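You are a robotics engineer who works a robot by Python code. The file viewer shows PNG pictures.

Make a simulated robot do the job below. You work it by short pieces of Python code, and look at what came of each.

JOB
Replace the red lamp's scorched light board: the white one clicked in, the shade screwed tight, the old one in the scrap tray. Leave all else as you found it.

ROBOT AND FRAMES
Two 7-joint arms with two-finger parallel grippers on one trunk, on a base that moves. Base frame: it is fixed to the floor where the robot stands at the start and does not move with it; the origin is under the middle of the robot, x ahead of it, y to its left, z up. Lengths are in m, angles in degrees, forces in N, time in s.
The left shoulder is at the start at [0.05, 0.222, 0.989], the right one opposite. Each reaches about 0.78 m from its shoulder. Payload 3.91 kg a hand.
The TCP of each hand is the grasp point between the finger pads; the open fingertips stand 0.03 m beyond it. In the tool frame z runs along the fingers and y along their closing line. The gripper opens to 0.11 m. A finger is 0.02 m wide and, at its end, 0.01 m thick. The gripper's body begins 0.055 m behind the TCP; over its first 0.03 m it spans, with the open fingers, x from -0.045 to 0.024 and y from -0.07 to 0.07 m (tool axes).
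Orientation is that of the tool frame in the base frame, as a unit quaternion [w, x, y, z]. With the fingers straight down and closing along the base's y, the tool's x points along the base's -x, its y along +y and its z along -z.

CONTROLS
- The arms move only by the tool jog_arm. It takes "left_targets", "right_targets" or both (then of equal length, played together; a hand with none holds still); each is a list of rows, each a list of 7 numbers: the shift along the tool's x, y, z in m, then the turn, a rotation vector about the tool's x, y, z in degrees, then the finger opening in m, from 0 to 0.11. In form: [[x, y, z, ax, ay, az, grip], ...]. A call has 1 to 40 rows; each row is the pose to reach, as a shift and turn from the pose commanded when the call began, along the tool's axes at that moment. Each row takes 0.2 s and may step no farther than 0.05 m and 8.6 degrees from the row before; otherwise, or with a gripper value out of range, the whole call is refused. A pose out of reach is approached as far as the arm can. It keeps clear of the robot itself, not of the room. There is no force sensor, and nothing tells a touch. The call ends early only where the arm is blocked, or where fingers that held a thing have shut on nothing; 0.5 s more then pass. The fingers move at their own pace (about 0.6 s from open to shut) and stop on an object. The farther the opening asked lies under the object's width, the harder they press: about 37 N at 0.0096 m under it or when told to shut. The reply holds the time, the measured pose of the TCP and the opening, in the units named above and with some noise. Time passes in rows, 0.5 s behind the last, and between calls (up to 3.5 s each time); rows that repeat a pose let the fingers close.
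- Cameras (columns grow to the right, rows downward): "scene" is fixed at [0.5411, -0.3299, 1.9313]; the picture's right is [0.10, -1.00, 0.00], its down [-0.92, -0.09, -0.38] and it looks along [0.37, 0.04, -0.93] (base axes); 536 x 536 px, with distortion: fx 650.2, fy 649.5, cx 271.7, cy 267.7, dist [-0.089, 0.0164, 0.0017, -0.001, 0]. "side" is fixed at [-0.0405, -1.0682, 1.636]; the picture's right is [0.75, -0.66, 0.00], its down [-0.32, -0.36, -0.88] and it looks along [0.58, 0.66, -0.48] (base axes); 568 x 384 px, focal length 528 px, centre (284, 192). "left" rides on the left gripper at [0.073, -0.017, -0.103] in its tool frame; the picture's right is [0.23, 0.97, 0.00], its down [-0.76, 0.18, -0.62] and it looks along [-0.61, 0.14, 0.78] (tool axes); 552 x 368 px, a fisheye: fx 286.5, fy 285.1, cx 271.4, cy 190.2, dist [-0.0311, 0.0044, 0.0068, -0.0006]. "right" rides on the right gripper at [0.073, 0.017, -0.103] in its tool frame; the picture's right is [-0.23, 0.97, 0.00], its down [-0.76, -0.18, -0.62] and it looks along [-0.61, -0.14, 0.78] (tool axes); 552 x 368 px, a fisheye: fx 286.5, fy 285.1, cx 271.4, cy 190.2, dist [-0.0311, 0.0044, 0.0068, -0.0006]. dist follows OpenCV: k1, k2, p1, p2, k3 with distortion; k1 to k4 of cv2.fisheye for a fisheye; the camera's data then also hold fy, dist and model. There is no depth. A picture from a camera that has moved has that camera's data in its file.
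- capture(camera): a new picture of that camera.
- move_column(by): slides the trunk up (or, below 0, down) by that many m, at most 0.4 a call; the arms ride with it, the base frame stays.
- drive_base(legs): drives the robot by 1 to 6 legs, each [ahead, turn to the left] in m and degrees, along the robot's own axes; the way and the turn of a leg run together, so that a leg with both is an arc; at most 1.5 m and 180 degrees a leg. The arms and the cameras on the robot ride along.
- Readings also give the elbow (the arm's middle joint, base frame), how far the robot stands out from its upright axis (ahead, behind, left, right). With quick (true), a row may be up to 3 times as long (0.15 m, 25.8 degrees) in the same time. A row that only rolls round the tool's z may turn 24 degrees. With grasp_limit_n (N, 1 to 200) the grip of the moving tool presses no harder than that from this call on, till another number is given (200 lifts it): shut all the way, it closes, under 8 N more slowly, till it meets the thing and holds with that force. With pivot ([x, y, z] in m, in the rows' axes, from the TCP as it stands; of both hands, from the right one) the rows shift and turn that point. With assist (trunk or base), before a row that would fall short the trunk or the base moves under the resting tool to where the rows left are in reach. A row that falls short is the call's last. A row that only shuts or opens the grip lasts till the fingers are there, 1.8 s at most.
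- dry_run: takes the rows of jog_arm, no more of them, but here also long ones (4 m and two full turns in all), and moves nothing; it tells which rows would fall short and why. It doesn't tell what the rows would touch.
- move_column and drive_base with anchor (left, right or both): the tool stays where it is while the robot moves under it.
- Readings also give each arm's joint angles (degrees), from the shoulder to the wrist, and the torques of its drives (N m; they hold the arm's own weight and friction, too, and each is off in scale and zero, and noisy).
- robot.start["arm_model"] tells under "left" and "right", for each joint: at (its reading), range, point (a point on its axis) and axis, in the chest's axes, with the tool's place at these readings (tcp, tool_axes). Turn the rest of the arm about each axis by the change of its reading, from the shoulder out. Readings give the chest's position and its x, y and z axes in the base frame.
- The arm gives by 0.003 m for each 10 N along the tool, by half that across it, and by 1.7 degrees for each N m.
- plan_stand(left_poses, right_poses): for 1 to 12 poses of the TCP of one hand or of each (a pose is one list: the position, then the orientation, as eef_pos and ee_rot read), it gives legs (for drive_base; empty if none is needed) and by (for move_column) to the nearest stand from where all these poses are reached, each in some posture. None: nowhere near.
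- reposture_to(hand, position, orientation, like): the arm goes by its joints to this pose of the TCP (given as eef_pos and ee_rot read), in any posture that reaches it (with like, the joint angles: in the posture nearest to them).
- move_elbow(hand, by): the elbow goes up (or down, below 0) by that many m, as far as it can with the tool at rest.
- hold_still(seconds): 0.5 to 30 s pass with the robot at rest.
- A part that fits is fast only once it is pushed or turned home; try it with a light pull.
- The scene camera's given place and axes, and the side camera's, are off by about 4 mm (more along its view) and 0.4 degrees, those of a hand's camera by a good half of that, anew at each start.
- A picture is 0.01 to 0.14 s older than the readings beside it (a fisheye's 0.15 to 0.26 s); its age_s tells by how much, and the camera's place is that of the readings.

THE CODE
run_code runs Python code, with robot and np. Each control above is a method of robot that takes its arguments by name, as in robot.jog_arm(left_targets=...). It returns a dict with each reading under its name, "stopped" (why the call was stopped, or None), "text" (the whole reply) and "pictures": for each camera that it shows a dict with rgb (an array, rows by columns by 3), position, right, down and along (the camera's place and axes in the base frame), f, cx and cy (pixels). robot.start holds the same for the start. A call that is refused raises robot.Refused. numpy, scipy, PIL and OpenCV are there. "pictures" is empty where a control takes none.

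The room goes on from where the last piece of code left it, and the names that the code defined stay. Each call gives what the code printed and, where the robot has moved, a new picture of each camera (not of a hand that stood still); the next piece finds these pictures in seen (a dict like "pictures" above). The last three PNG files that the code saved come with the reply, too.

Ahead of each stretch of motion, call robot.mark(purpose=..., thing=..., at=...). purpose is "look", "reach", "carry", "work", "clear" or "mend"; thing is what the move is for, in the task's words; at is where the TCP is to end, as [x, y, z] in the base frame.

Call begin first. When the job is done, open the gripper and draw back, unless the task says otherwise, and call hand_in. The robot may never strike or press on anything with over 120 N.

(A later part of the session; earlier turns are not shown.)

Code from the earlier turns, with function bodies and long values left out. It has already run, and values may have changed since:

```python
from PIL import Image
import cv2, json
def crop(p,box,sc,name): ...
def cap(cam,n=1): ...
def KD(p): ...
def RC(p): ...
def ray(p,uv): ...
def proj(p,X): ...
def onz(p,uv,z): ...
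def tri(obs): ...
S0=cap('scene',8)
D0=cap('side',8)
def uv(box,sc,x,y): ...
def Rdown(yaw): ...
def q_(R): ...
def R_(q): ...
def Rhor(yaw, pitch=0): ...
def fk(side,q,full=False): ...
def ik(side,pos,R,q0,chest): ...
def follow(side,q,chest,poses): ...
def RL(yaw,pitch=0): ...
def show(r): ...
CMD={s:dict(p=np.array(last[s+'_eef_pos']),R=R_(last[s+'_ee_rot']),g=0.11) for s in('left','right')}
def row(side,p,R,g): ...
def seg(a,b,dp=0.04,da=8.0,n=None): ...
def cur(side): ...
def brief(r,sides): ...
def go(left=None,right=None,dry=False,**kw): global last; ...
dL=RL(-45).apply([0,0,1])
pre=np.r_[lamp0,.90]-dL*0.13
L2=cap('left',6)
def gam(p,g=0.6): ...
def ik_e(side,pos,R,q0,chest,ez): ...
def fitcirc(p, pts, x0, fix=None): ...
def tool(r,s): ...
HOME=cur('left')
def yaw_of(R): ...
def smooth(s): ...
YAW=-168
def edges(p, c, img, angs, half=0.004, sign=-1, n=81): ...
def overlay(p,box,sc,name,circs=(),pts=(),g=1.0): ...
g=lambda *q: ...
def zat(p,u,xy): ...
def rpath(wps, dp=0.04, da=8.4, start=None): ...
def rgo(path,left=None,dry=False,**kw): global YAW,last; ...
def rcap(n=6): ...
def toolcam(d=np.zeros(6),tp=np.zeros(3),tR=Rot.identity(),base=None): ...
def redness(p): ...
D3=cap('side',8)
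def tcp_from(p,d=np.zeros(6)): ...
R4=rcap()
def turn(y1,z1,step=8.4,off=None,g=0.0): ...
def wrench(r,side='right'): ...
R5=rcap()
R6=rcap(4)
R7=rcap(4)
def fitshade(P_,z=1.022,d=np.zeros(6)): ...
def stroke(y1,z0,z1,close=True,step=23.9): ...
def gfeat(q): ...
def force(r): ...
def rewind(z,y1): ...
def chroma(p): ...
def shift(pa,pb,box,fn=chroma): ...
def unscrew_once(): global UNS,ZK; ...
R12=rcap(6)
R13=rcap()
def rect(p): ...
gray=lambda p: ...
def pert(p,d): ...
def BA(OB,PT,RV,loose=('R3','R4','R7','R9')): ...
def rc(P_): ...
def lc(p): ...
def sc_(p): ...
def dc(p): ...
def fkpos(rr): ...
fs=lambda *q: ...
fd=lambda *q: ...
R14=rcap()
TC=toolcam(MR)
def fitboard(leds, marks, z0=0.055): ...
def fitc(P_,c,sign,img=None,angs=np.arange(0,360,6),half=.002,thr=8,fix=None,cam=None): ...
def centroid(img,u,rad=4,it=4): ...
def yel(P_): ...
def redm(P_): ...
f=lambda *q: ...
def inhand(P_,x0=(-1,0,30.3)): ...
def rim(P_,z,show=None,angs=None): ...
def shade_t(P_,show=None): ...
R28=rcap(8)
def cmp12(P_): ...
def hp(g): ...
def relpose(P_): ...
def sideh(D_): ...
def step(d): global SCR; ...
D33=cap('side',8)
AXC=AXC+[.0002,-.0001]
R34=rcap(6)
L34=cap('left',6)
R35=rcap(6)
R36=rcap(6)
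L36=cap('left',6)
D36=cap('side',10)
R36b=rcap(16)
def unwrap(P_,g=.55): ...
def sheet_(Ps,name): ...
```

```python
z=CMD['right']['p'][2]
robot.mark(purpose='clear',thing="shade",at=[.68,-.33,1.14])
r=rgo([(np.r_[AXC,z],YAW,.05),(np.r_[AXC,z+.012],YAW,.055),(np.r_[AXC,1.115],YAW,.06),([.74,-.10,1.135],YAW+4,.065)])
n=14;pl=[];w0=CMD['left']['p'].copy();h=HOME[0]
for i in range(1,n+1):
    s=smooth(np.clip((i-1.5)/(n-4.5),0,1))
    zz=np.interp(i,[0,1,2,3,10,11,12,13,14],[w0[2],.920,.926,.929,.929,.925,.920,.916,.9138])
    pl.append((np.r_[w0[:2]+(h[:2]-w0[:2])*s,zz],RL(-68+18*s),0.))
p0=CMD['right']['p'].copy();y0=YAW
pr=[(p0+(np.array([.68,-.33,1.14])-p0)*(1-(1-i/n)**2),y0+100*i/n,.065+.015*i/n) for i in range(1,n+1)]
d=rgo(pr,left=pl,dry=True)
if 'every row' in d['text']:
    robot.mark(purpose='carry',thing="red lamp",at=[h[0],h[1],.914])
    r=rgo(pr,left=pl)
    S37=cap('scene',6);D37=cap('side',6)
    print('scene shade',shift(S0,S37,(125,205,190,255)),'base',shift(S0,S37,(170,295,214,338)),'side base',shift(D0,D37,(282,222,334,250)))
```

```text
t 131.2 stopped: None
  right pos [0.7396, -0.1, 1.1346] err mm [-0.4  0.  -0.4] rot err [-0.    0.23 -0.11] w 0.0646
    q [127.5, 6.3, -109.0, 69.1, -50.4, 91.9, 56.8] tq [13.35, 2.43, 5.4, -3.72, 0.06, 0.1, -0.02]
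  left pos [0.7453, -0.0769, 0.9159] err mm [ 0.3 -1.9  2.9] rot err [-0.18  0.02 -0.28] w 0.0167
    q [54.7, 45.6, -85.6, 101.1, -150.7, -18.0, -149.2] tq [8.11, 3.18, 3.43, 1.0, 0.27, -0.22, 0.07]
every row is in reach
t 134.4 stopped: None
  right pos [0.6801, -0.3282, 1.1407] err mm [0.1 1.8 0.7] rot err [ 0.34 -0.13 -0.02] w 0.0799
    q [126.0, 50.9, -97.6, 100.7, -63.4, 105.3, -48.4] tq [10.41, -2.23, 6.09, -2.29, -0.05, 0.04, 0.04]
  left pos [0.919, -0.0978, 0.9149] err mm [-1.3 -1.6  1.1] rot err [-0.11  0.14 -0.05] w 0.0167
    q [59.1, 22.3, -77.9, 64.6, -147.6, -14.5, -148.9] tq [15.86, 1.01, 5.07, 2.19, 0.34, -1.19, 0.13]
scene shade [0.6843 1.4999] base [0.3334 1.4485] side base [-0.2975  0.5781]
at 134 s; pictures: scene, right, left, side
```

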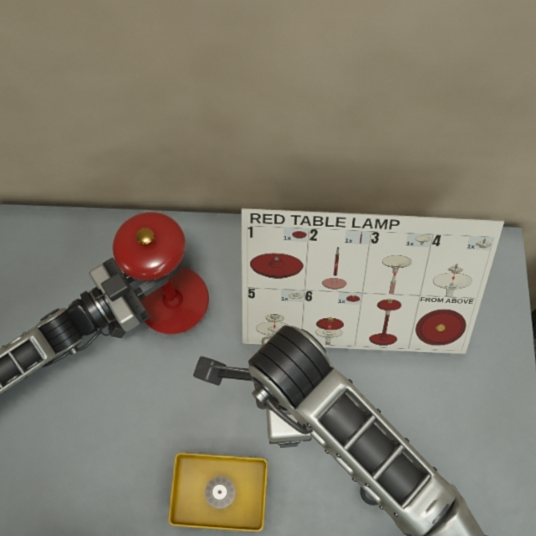

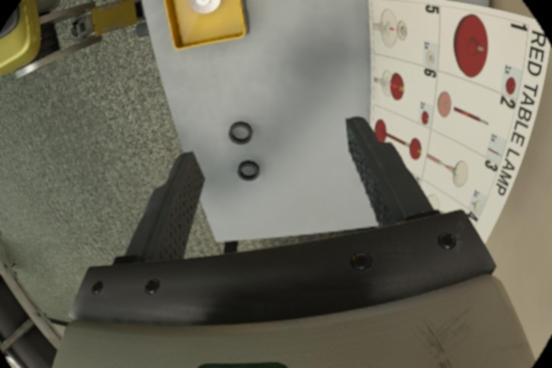

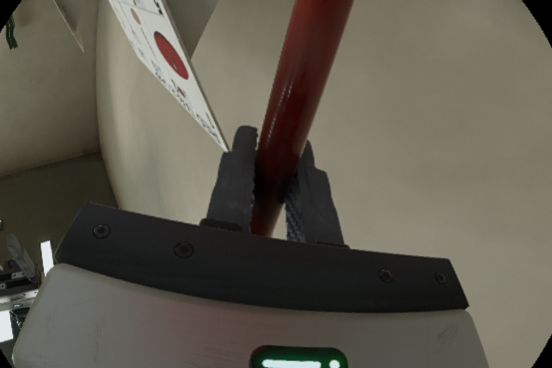

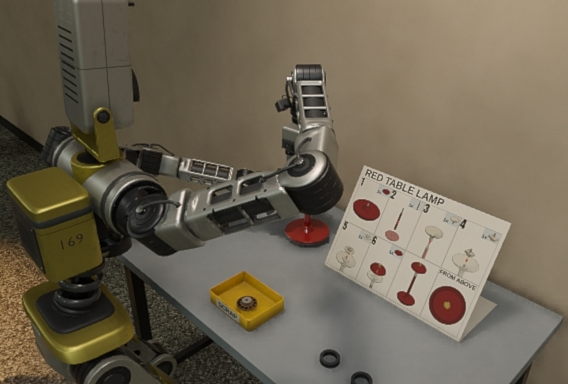

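```python
robot.mark(purpose='clear',thing="red lamp",at=[.76,.06,.93])
c=cur('left')
pl=[(c[0],c[1],.07)]+seg((c[0],c[1],.07),(pre+dL*.004,RL(-45),.07),dp=.033)+[(pre+dL*.001,RL(-45),.07),(pre,RL(-45),.07)]
r=go(left=pl)
L38=cap('left',8)
crop(np.vstack([gam(L_,.7)[150:245,185:310] for L_ in (L2,L38)]),(0,0,125,190),7,'a.png')
for nm,box,fn in (('ring',(248,132,272,152),chroma),('rim l',(190,185,200,208),gray),('rim r',(288,195,302,222),gray),('shade band l',(196,208,222,227),chroma),('shade band r',(262,222,296,236),chroma)): print(nm,shift(L2,L38,box,fn))
```

```text
t 136.6 stopped: None
  left pos [0.8282, -0.0069, 0.8998] err mm [-0.9 -1.8 -0.2] rot err [-0.27  0.2  -0.41] w 0.0697
    q [34.6, 41.5, -56.8, 94.7, -147.8, -5.8, -161.0] tq [10.4, 3.93, 4.4, 2.86, 0.18, -1.23, 0.08]
ring [-0.9707 -0.6604]
rim l [-1.1084  1.0657]
rim r [-0.8998 -0.5586]
shade band l [-1.7117 -0.3732]
shade band r [-1.3648 -0.0675]
at 137 s; pictures: scene, left, side, a.png
```

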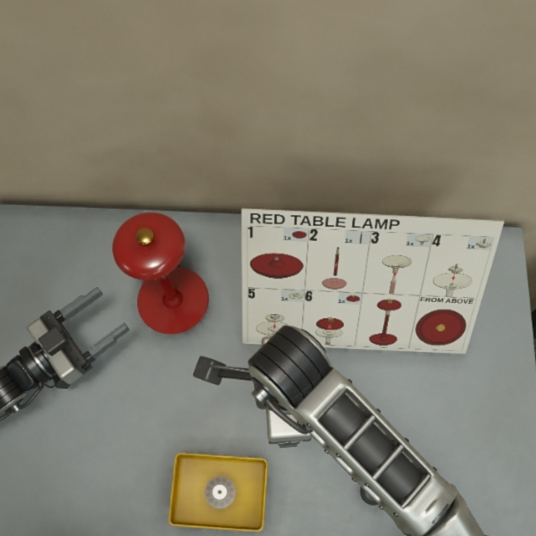

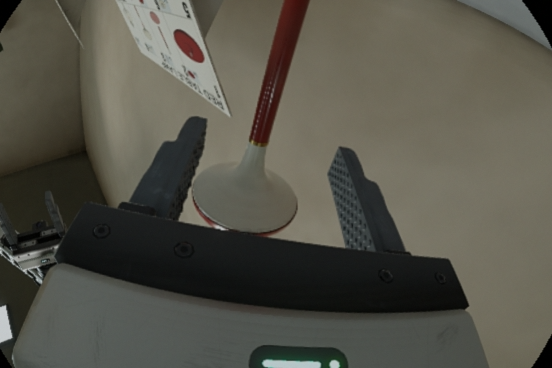

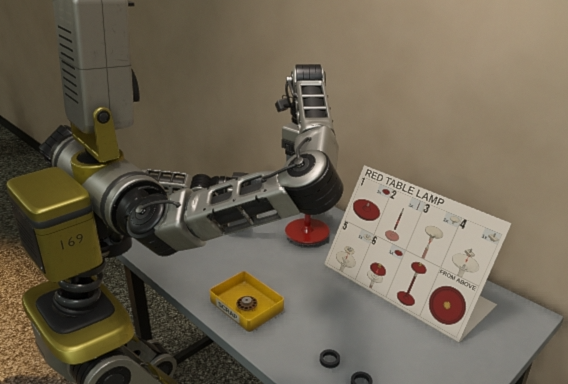

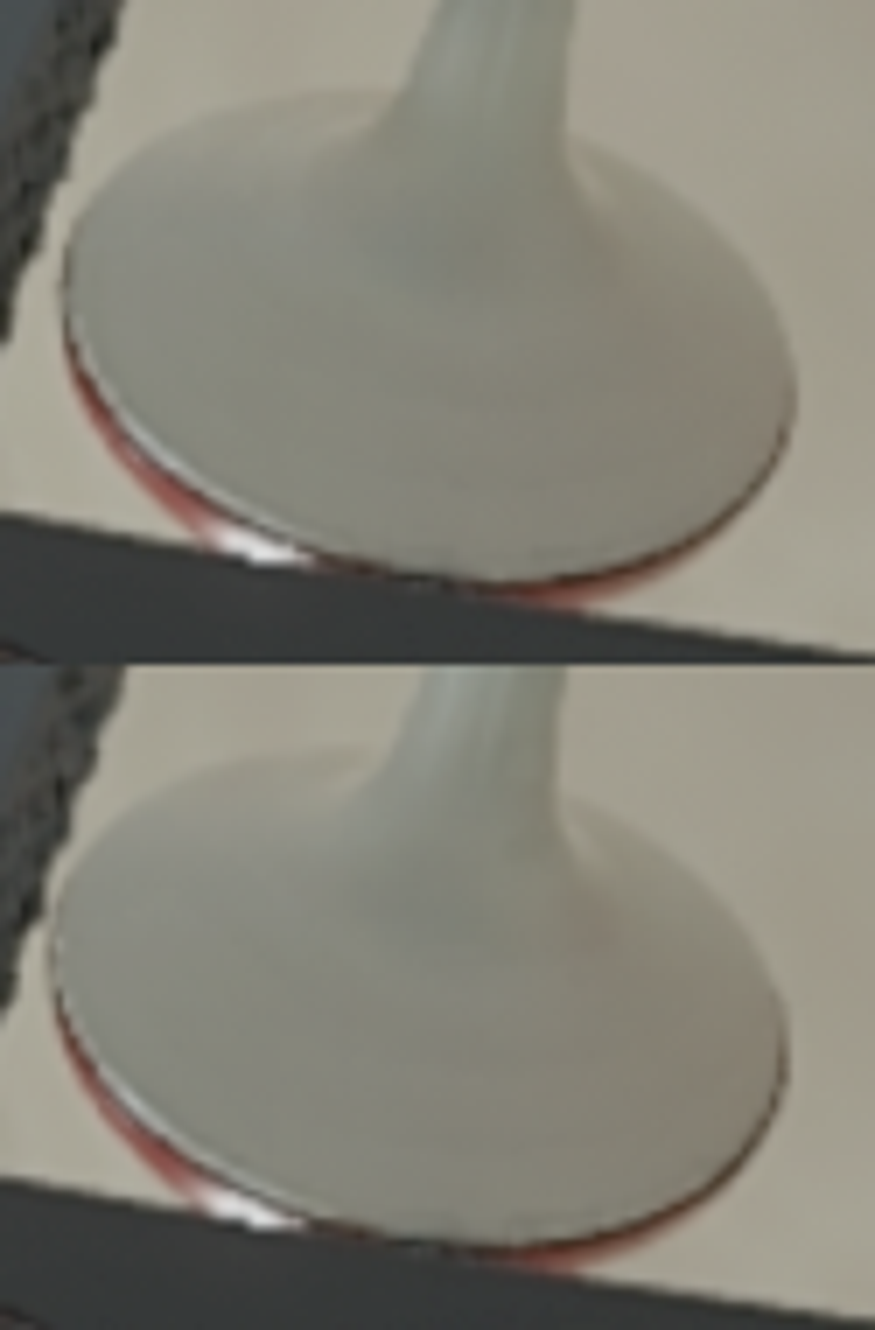

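```python
pl=seg(cur('left'),([.78,.05,.93],RL(-55),.09),dp=.028)
d=go(left=pl,dry=True)
if 'every row' in d['text']: r=go(left=pl)
S39=cap('scene',6);D39=cap('side',6);R39=rcap(4)
print('tray',shift(S0,S39,(165,448,195,532),gray),'sheet',shift(S0,S39,(240,205,480,290),gray),'lamp',shift(S0,S39,(108,205,214,338)),'ring 2',shift(D0,D39,(348,368,376,382),gray))
print('rings',onz(rc(R39),[(241,132),(248,170)],.752))
crop(S39,(160,440,280,536),7,'a.png')
```

```text
every row is in reach
t 137.7 stopped: None
  left pos [0.7769, 0.0478, 0.9286] err mm [-3.1 -2.2 -1.4] rot err [-0.21  0.29  0.28] w 0.0894
    q [47.3, 60.8, -74.4, 103.1, -149.8, -20.0, -146.6] tq [9.76, 4.69, 4.94, 1.16, 0.2, -1.09, 0.11]
tray [0.0277 0.    ] sheet [ 0.0012 -0.0042] lamp [0.3093 1.6306] ring 2 [-0.123 -0.005]
rings [[ 0.6136 -0.4927  0.752 ]
 [ 0.6176 -0.5817  0.752 ]]
at 138 s; pictures: scene, left, side, a.png
```

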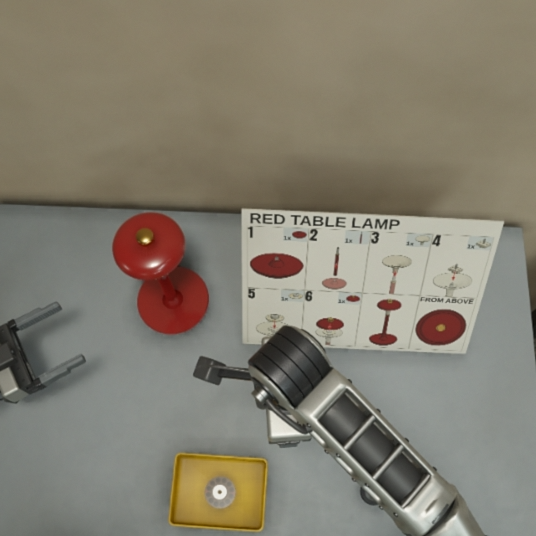

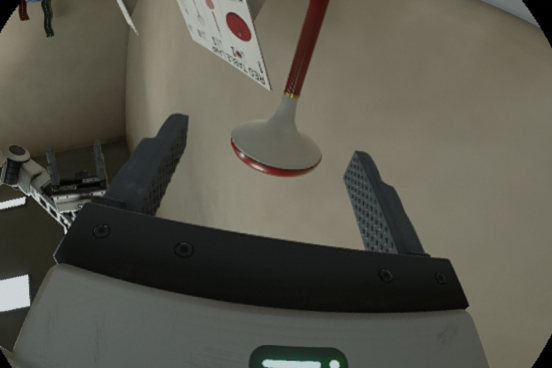

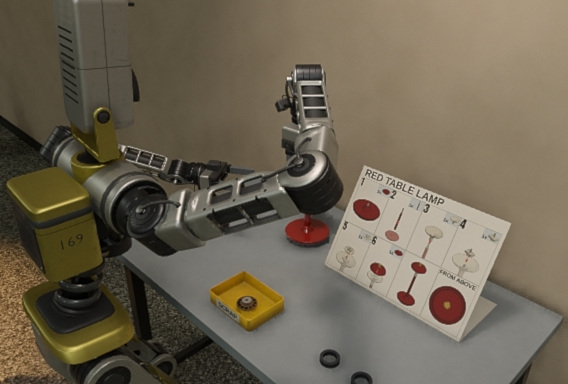

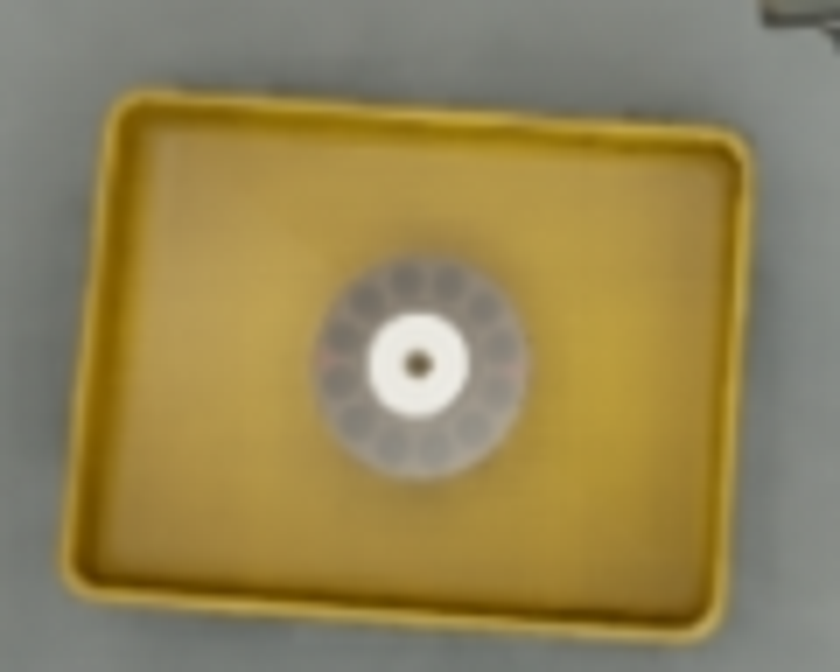

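Request:
hand_in()

```text
Handed in.
```

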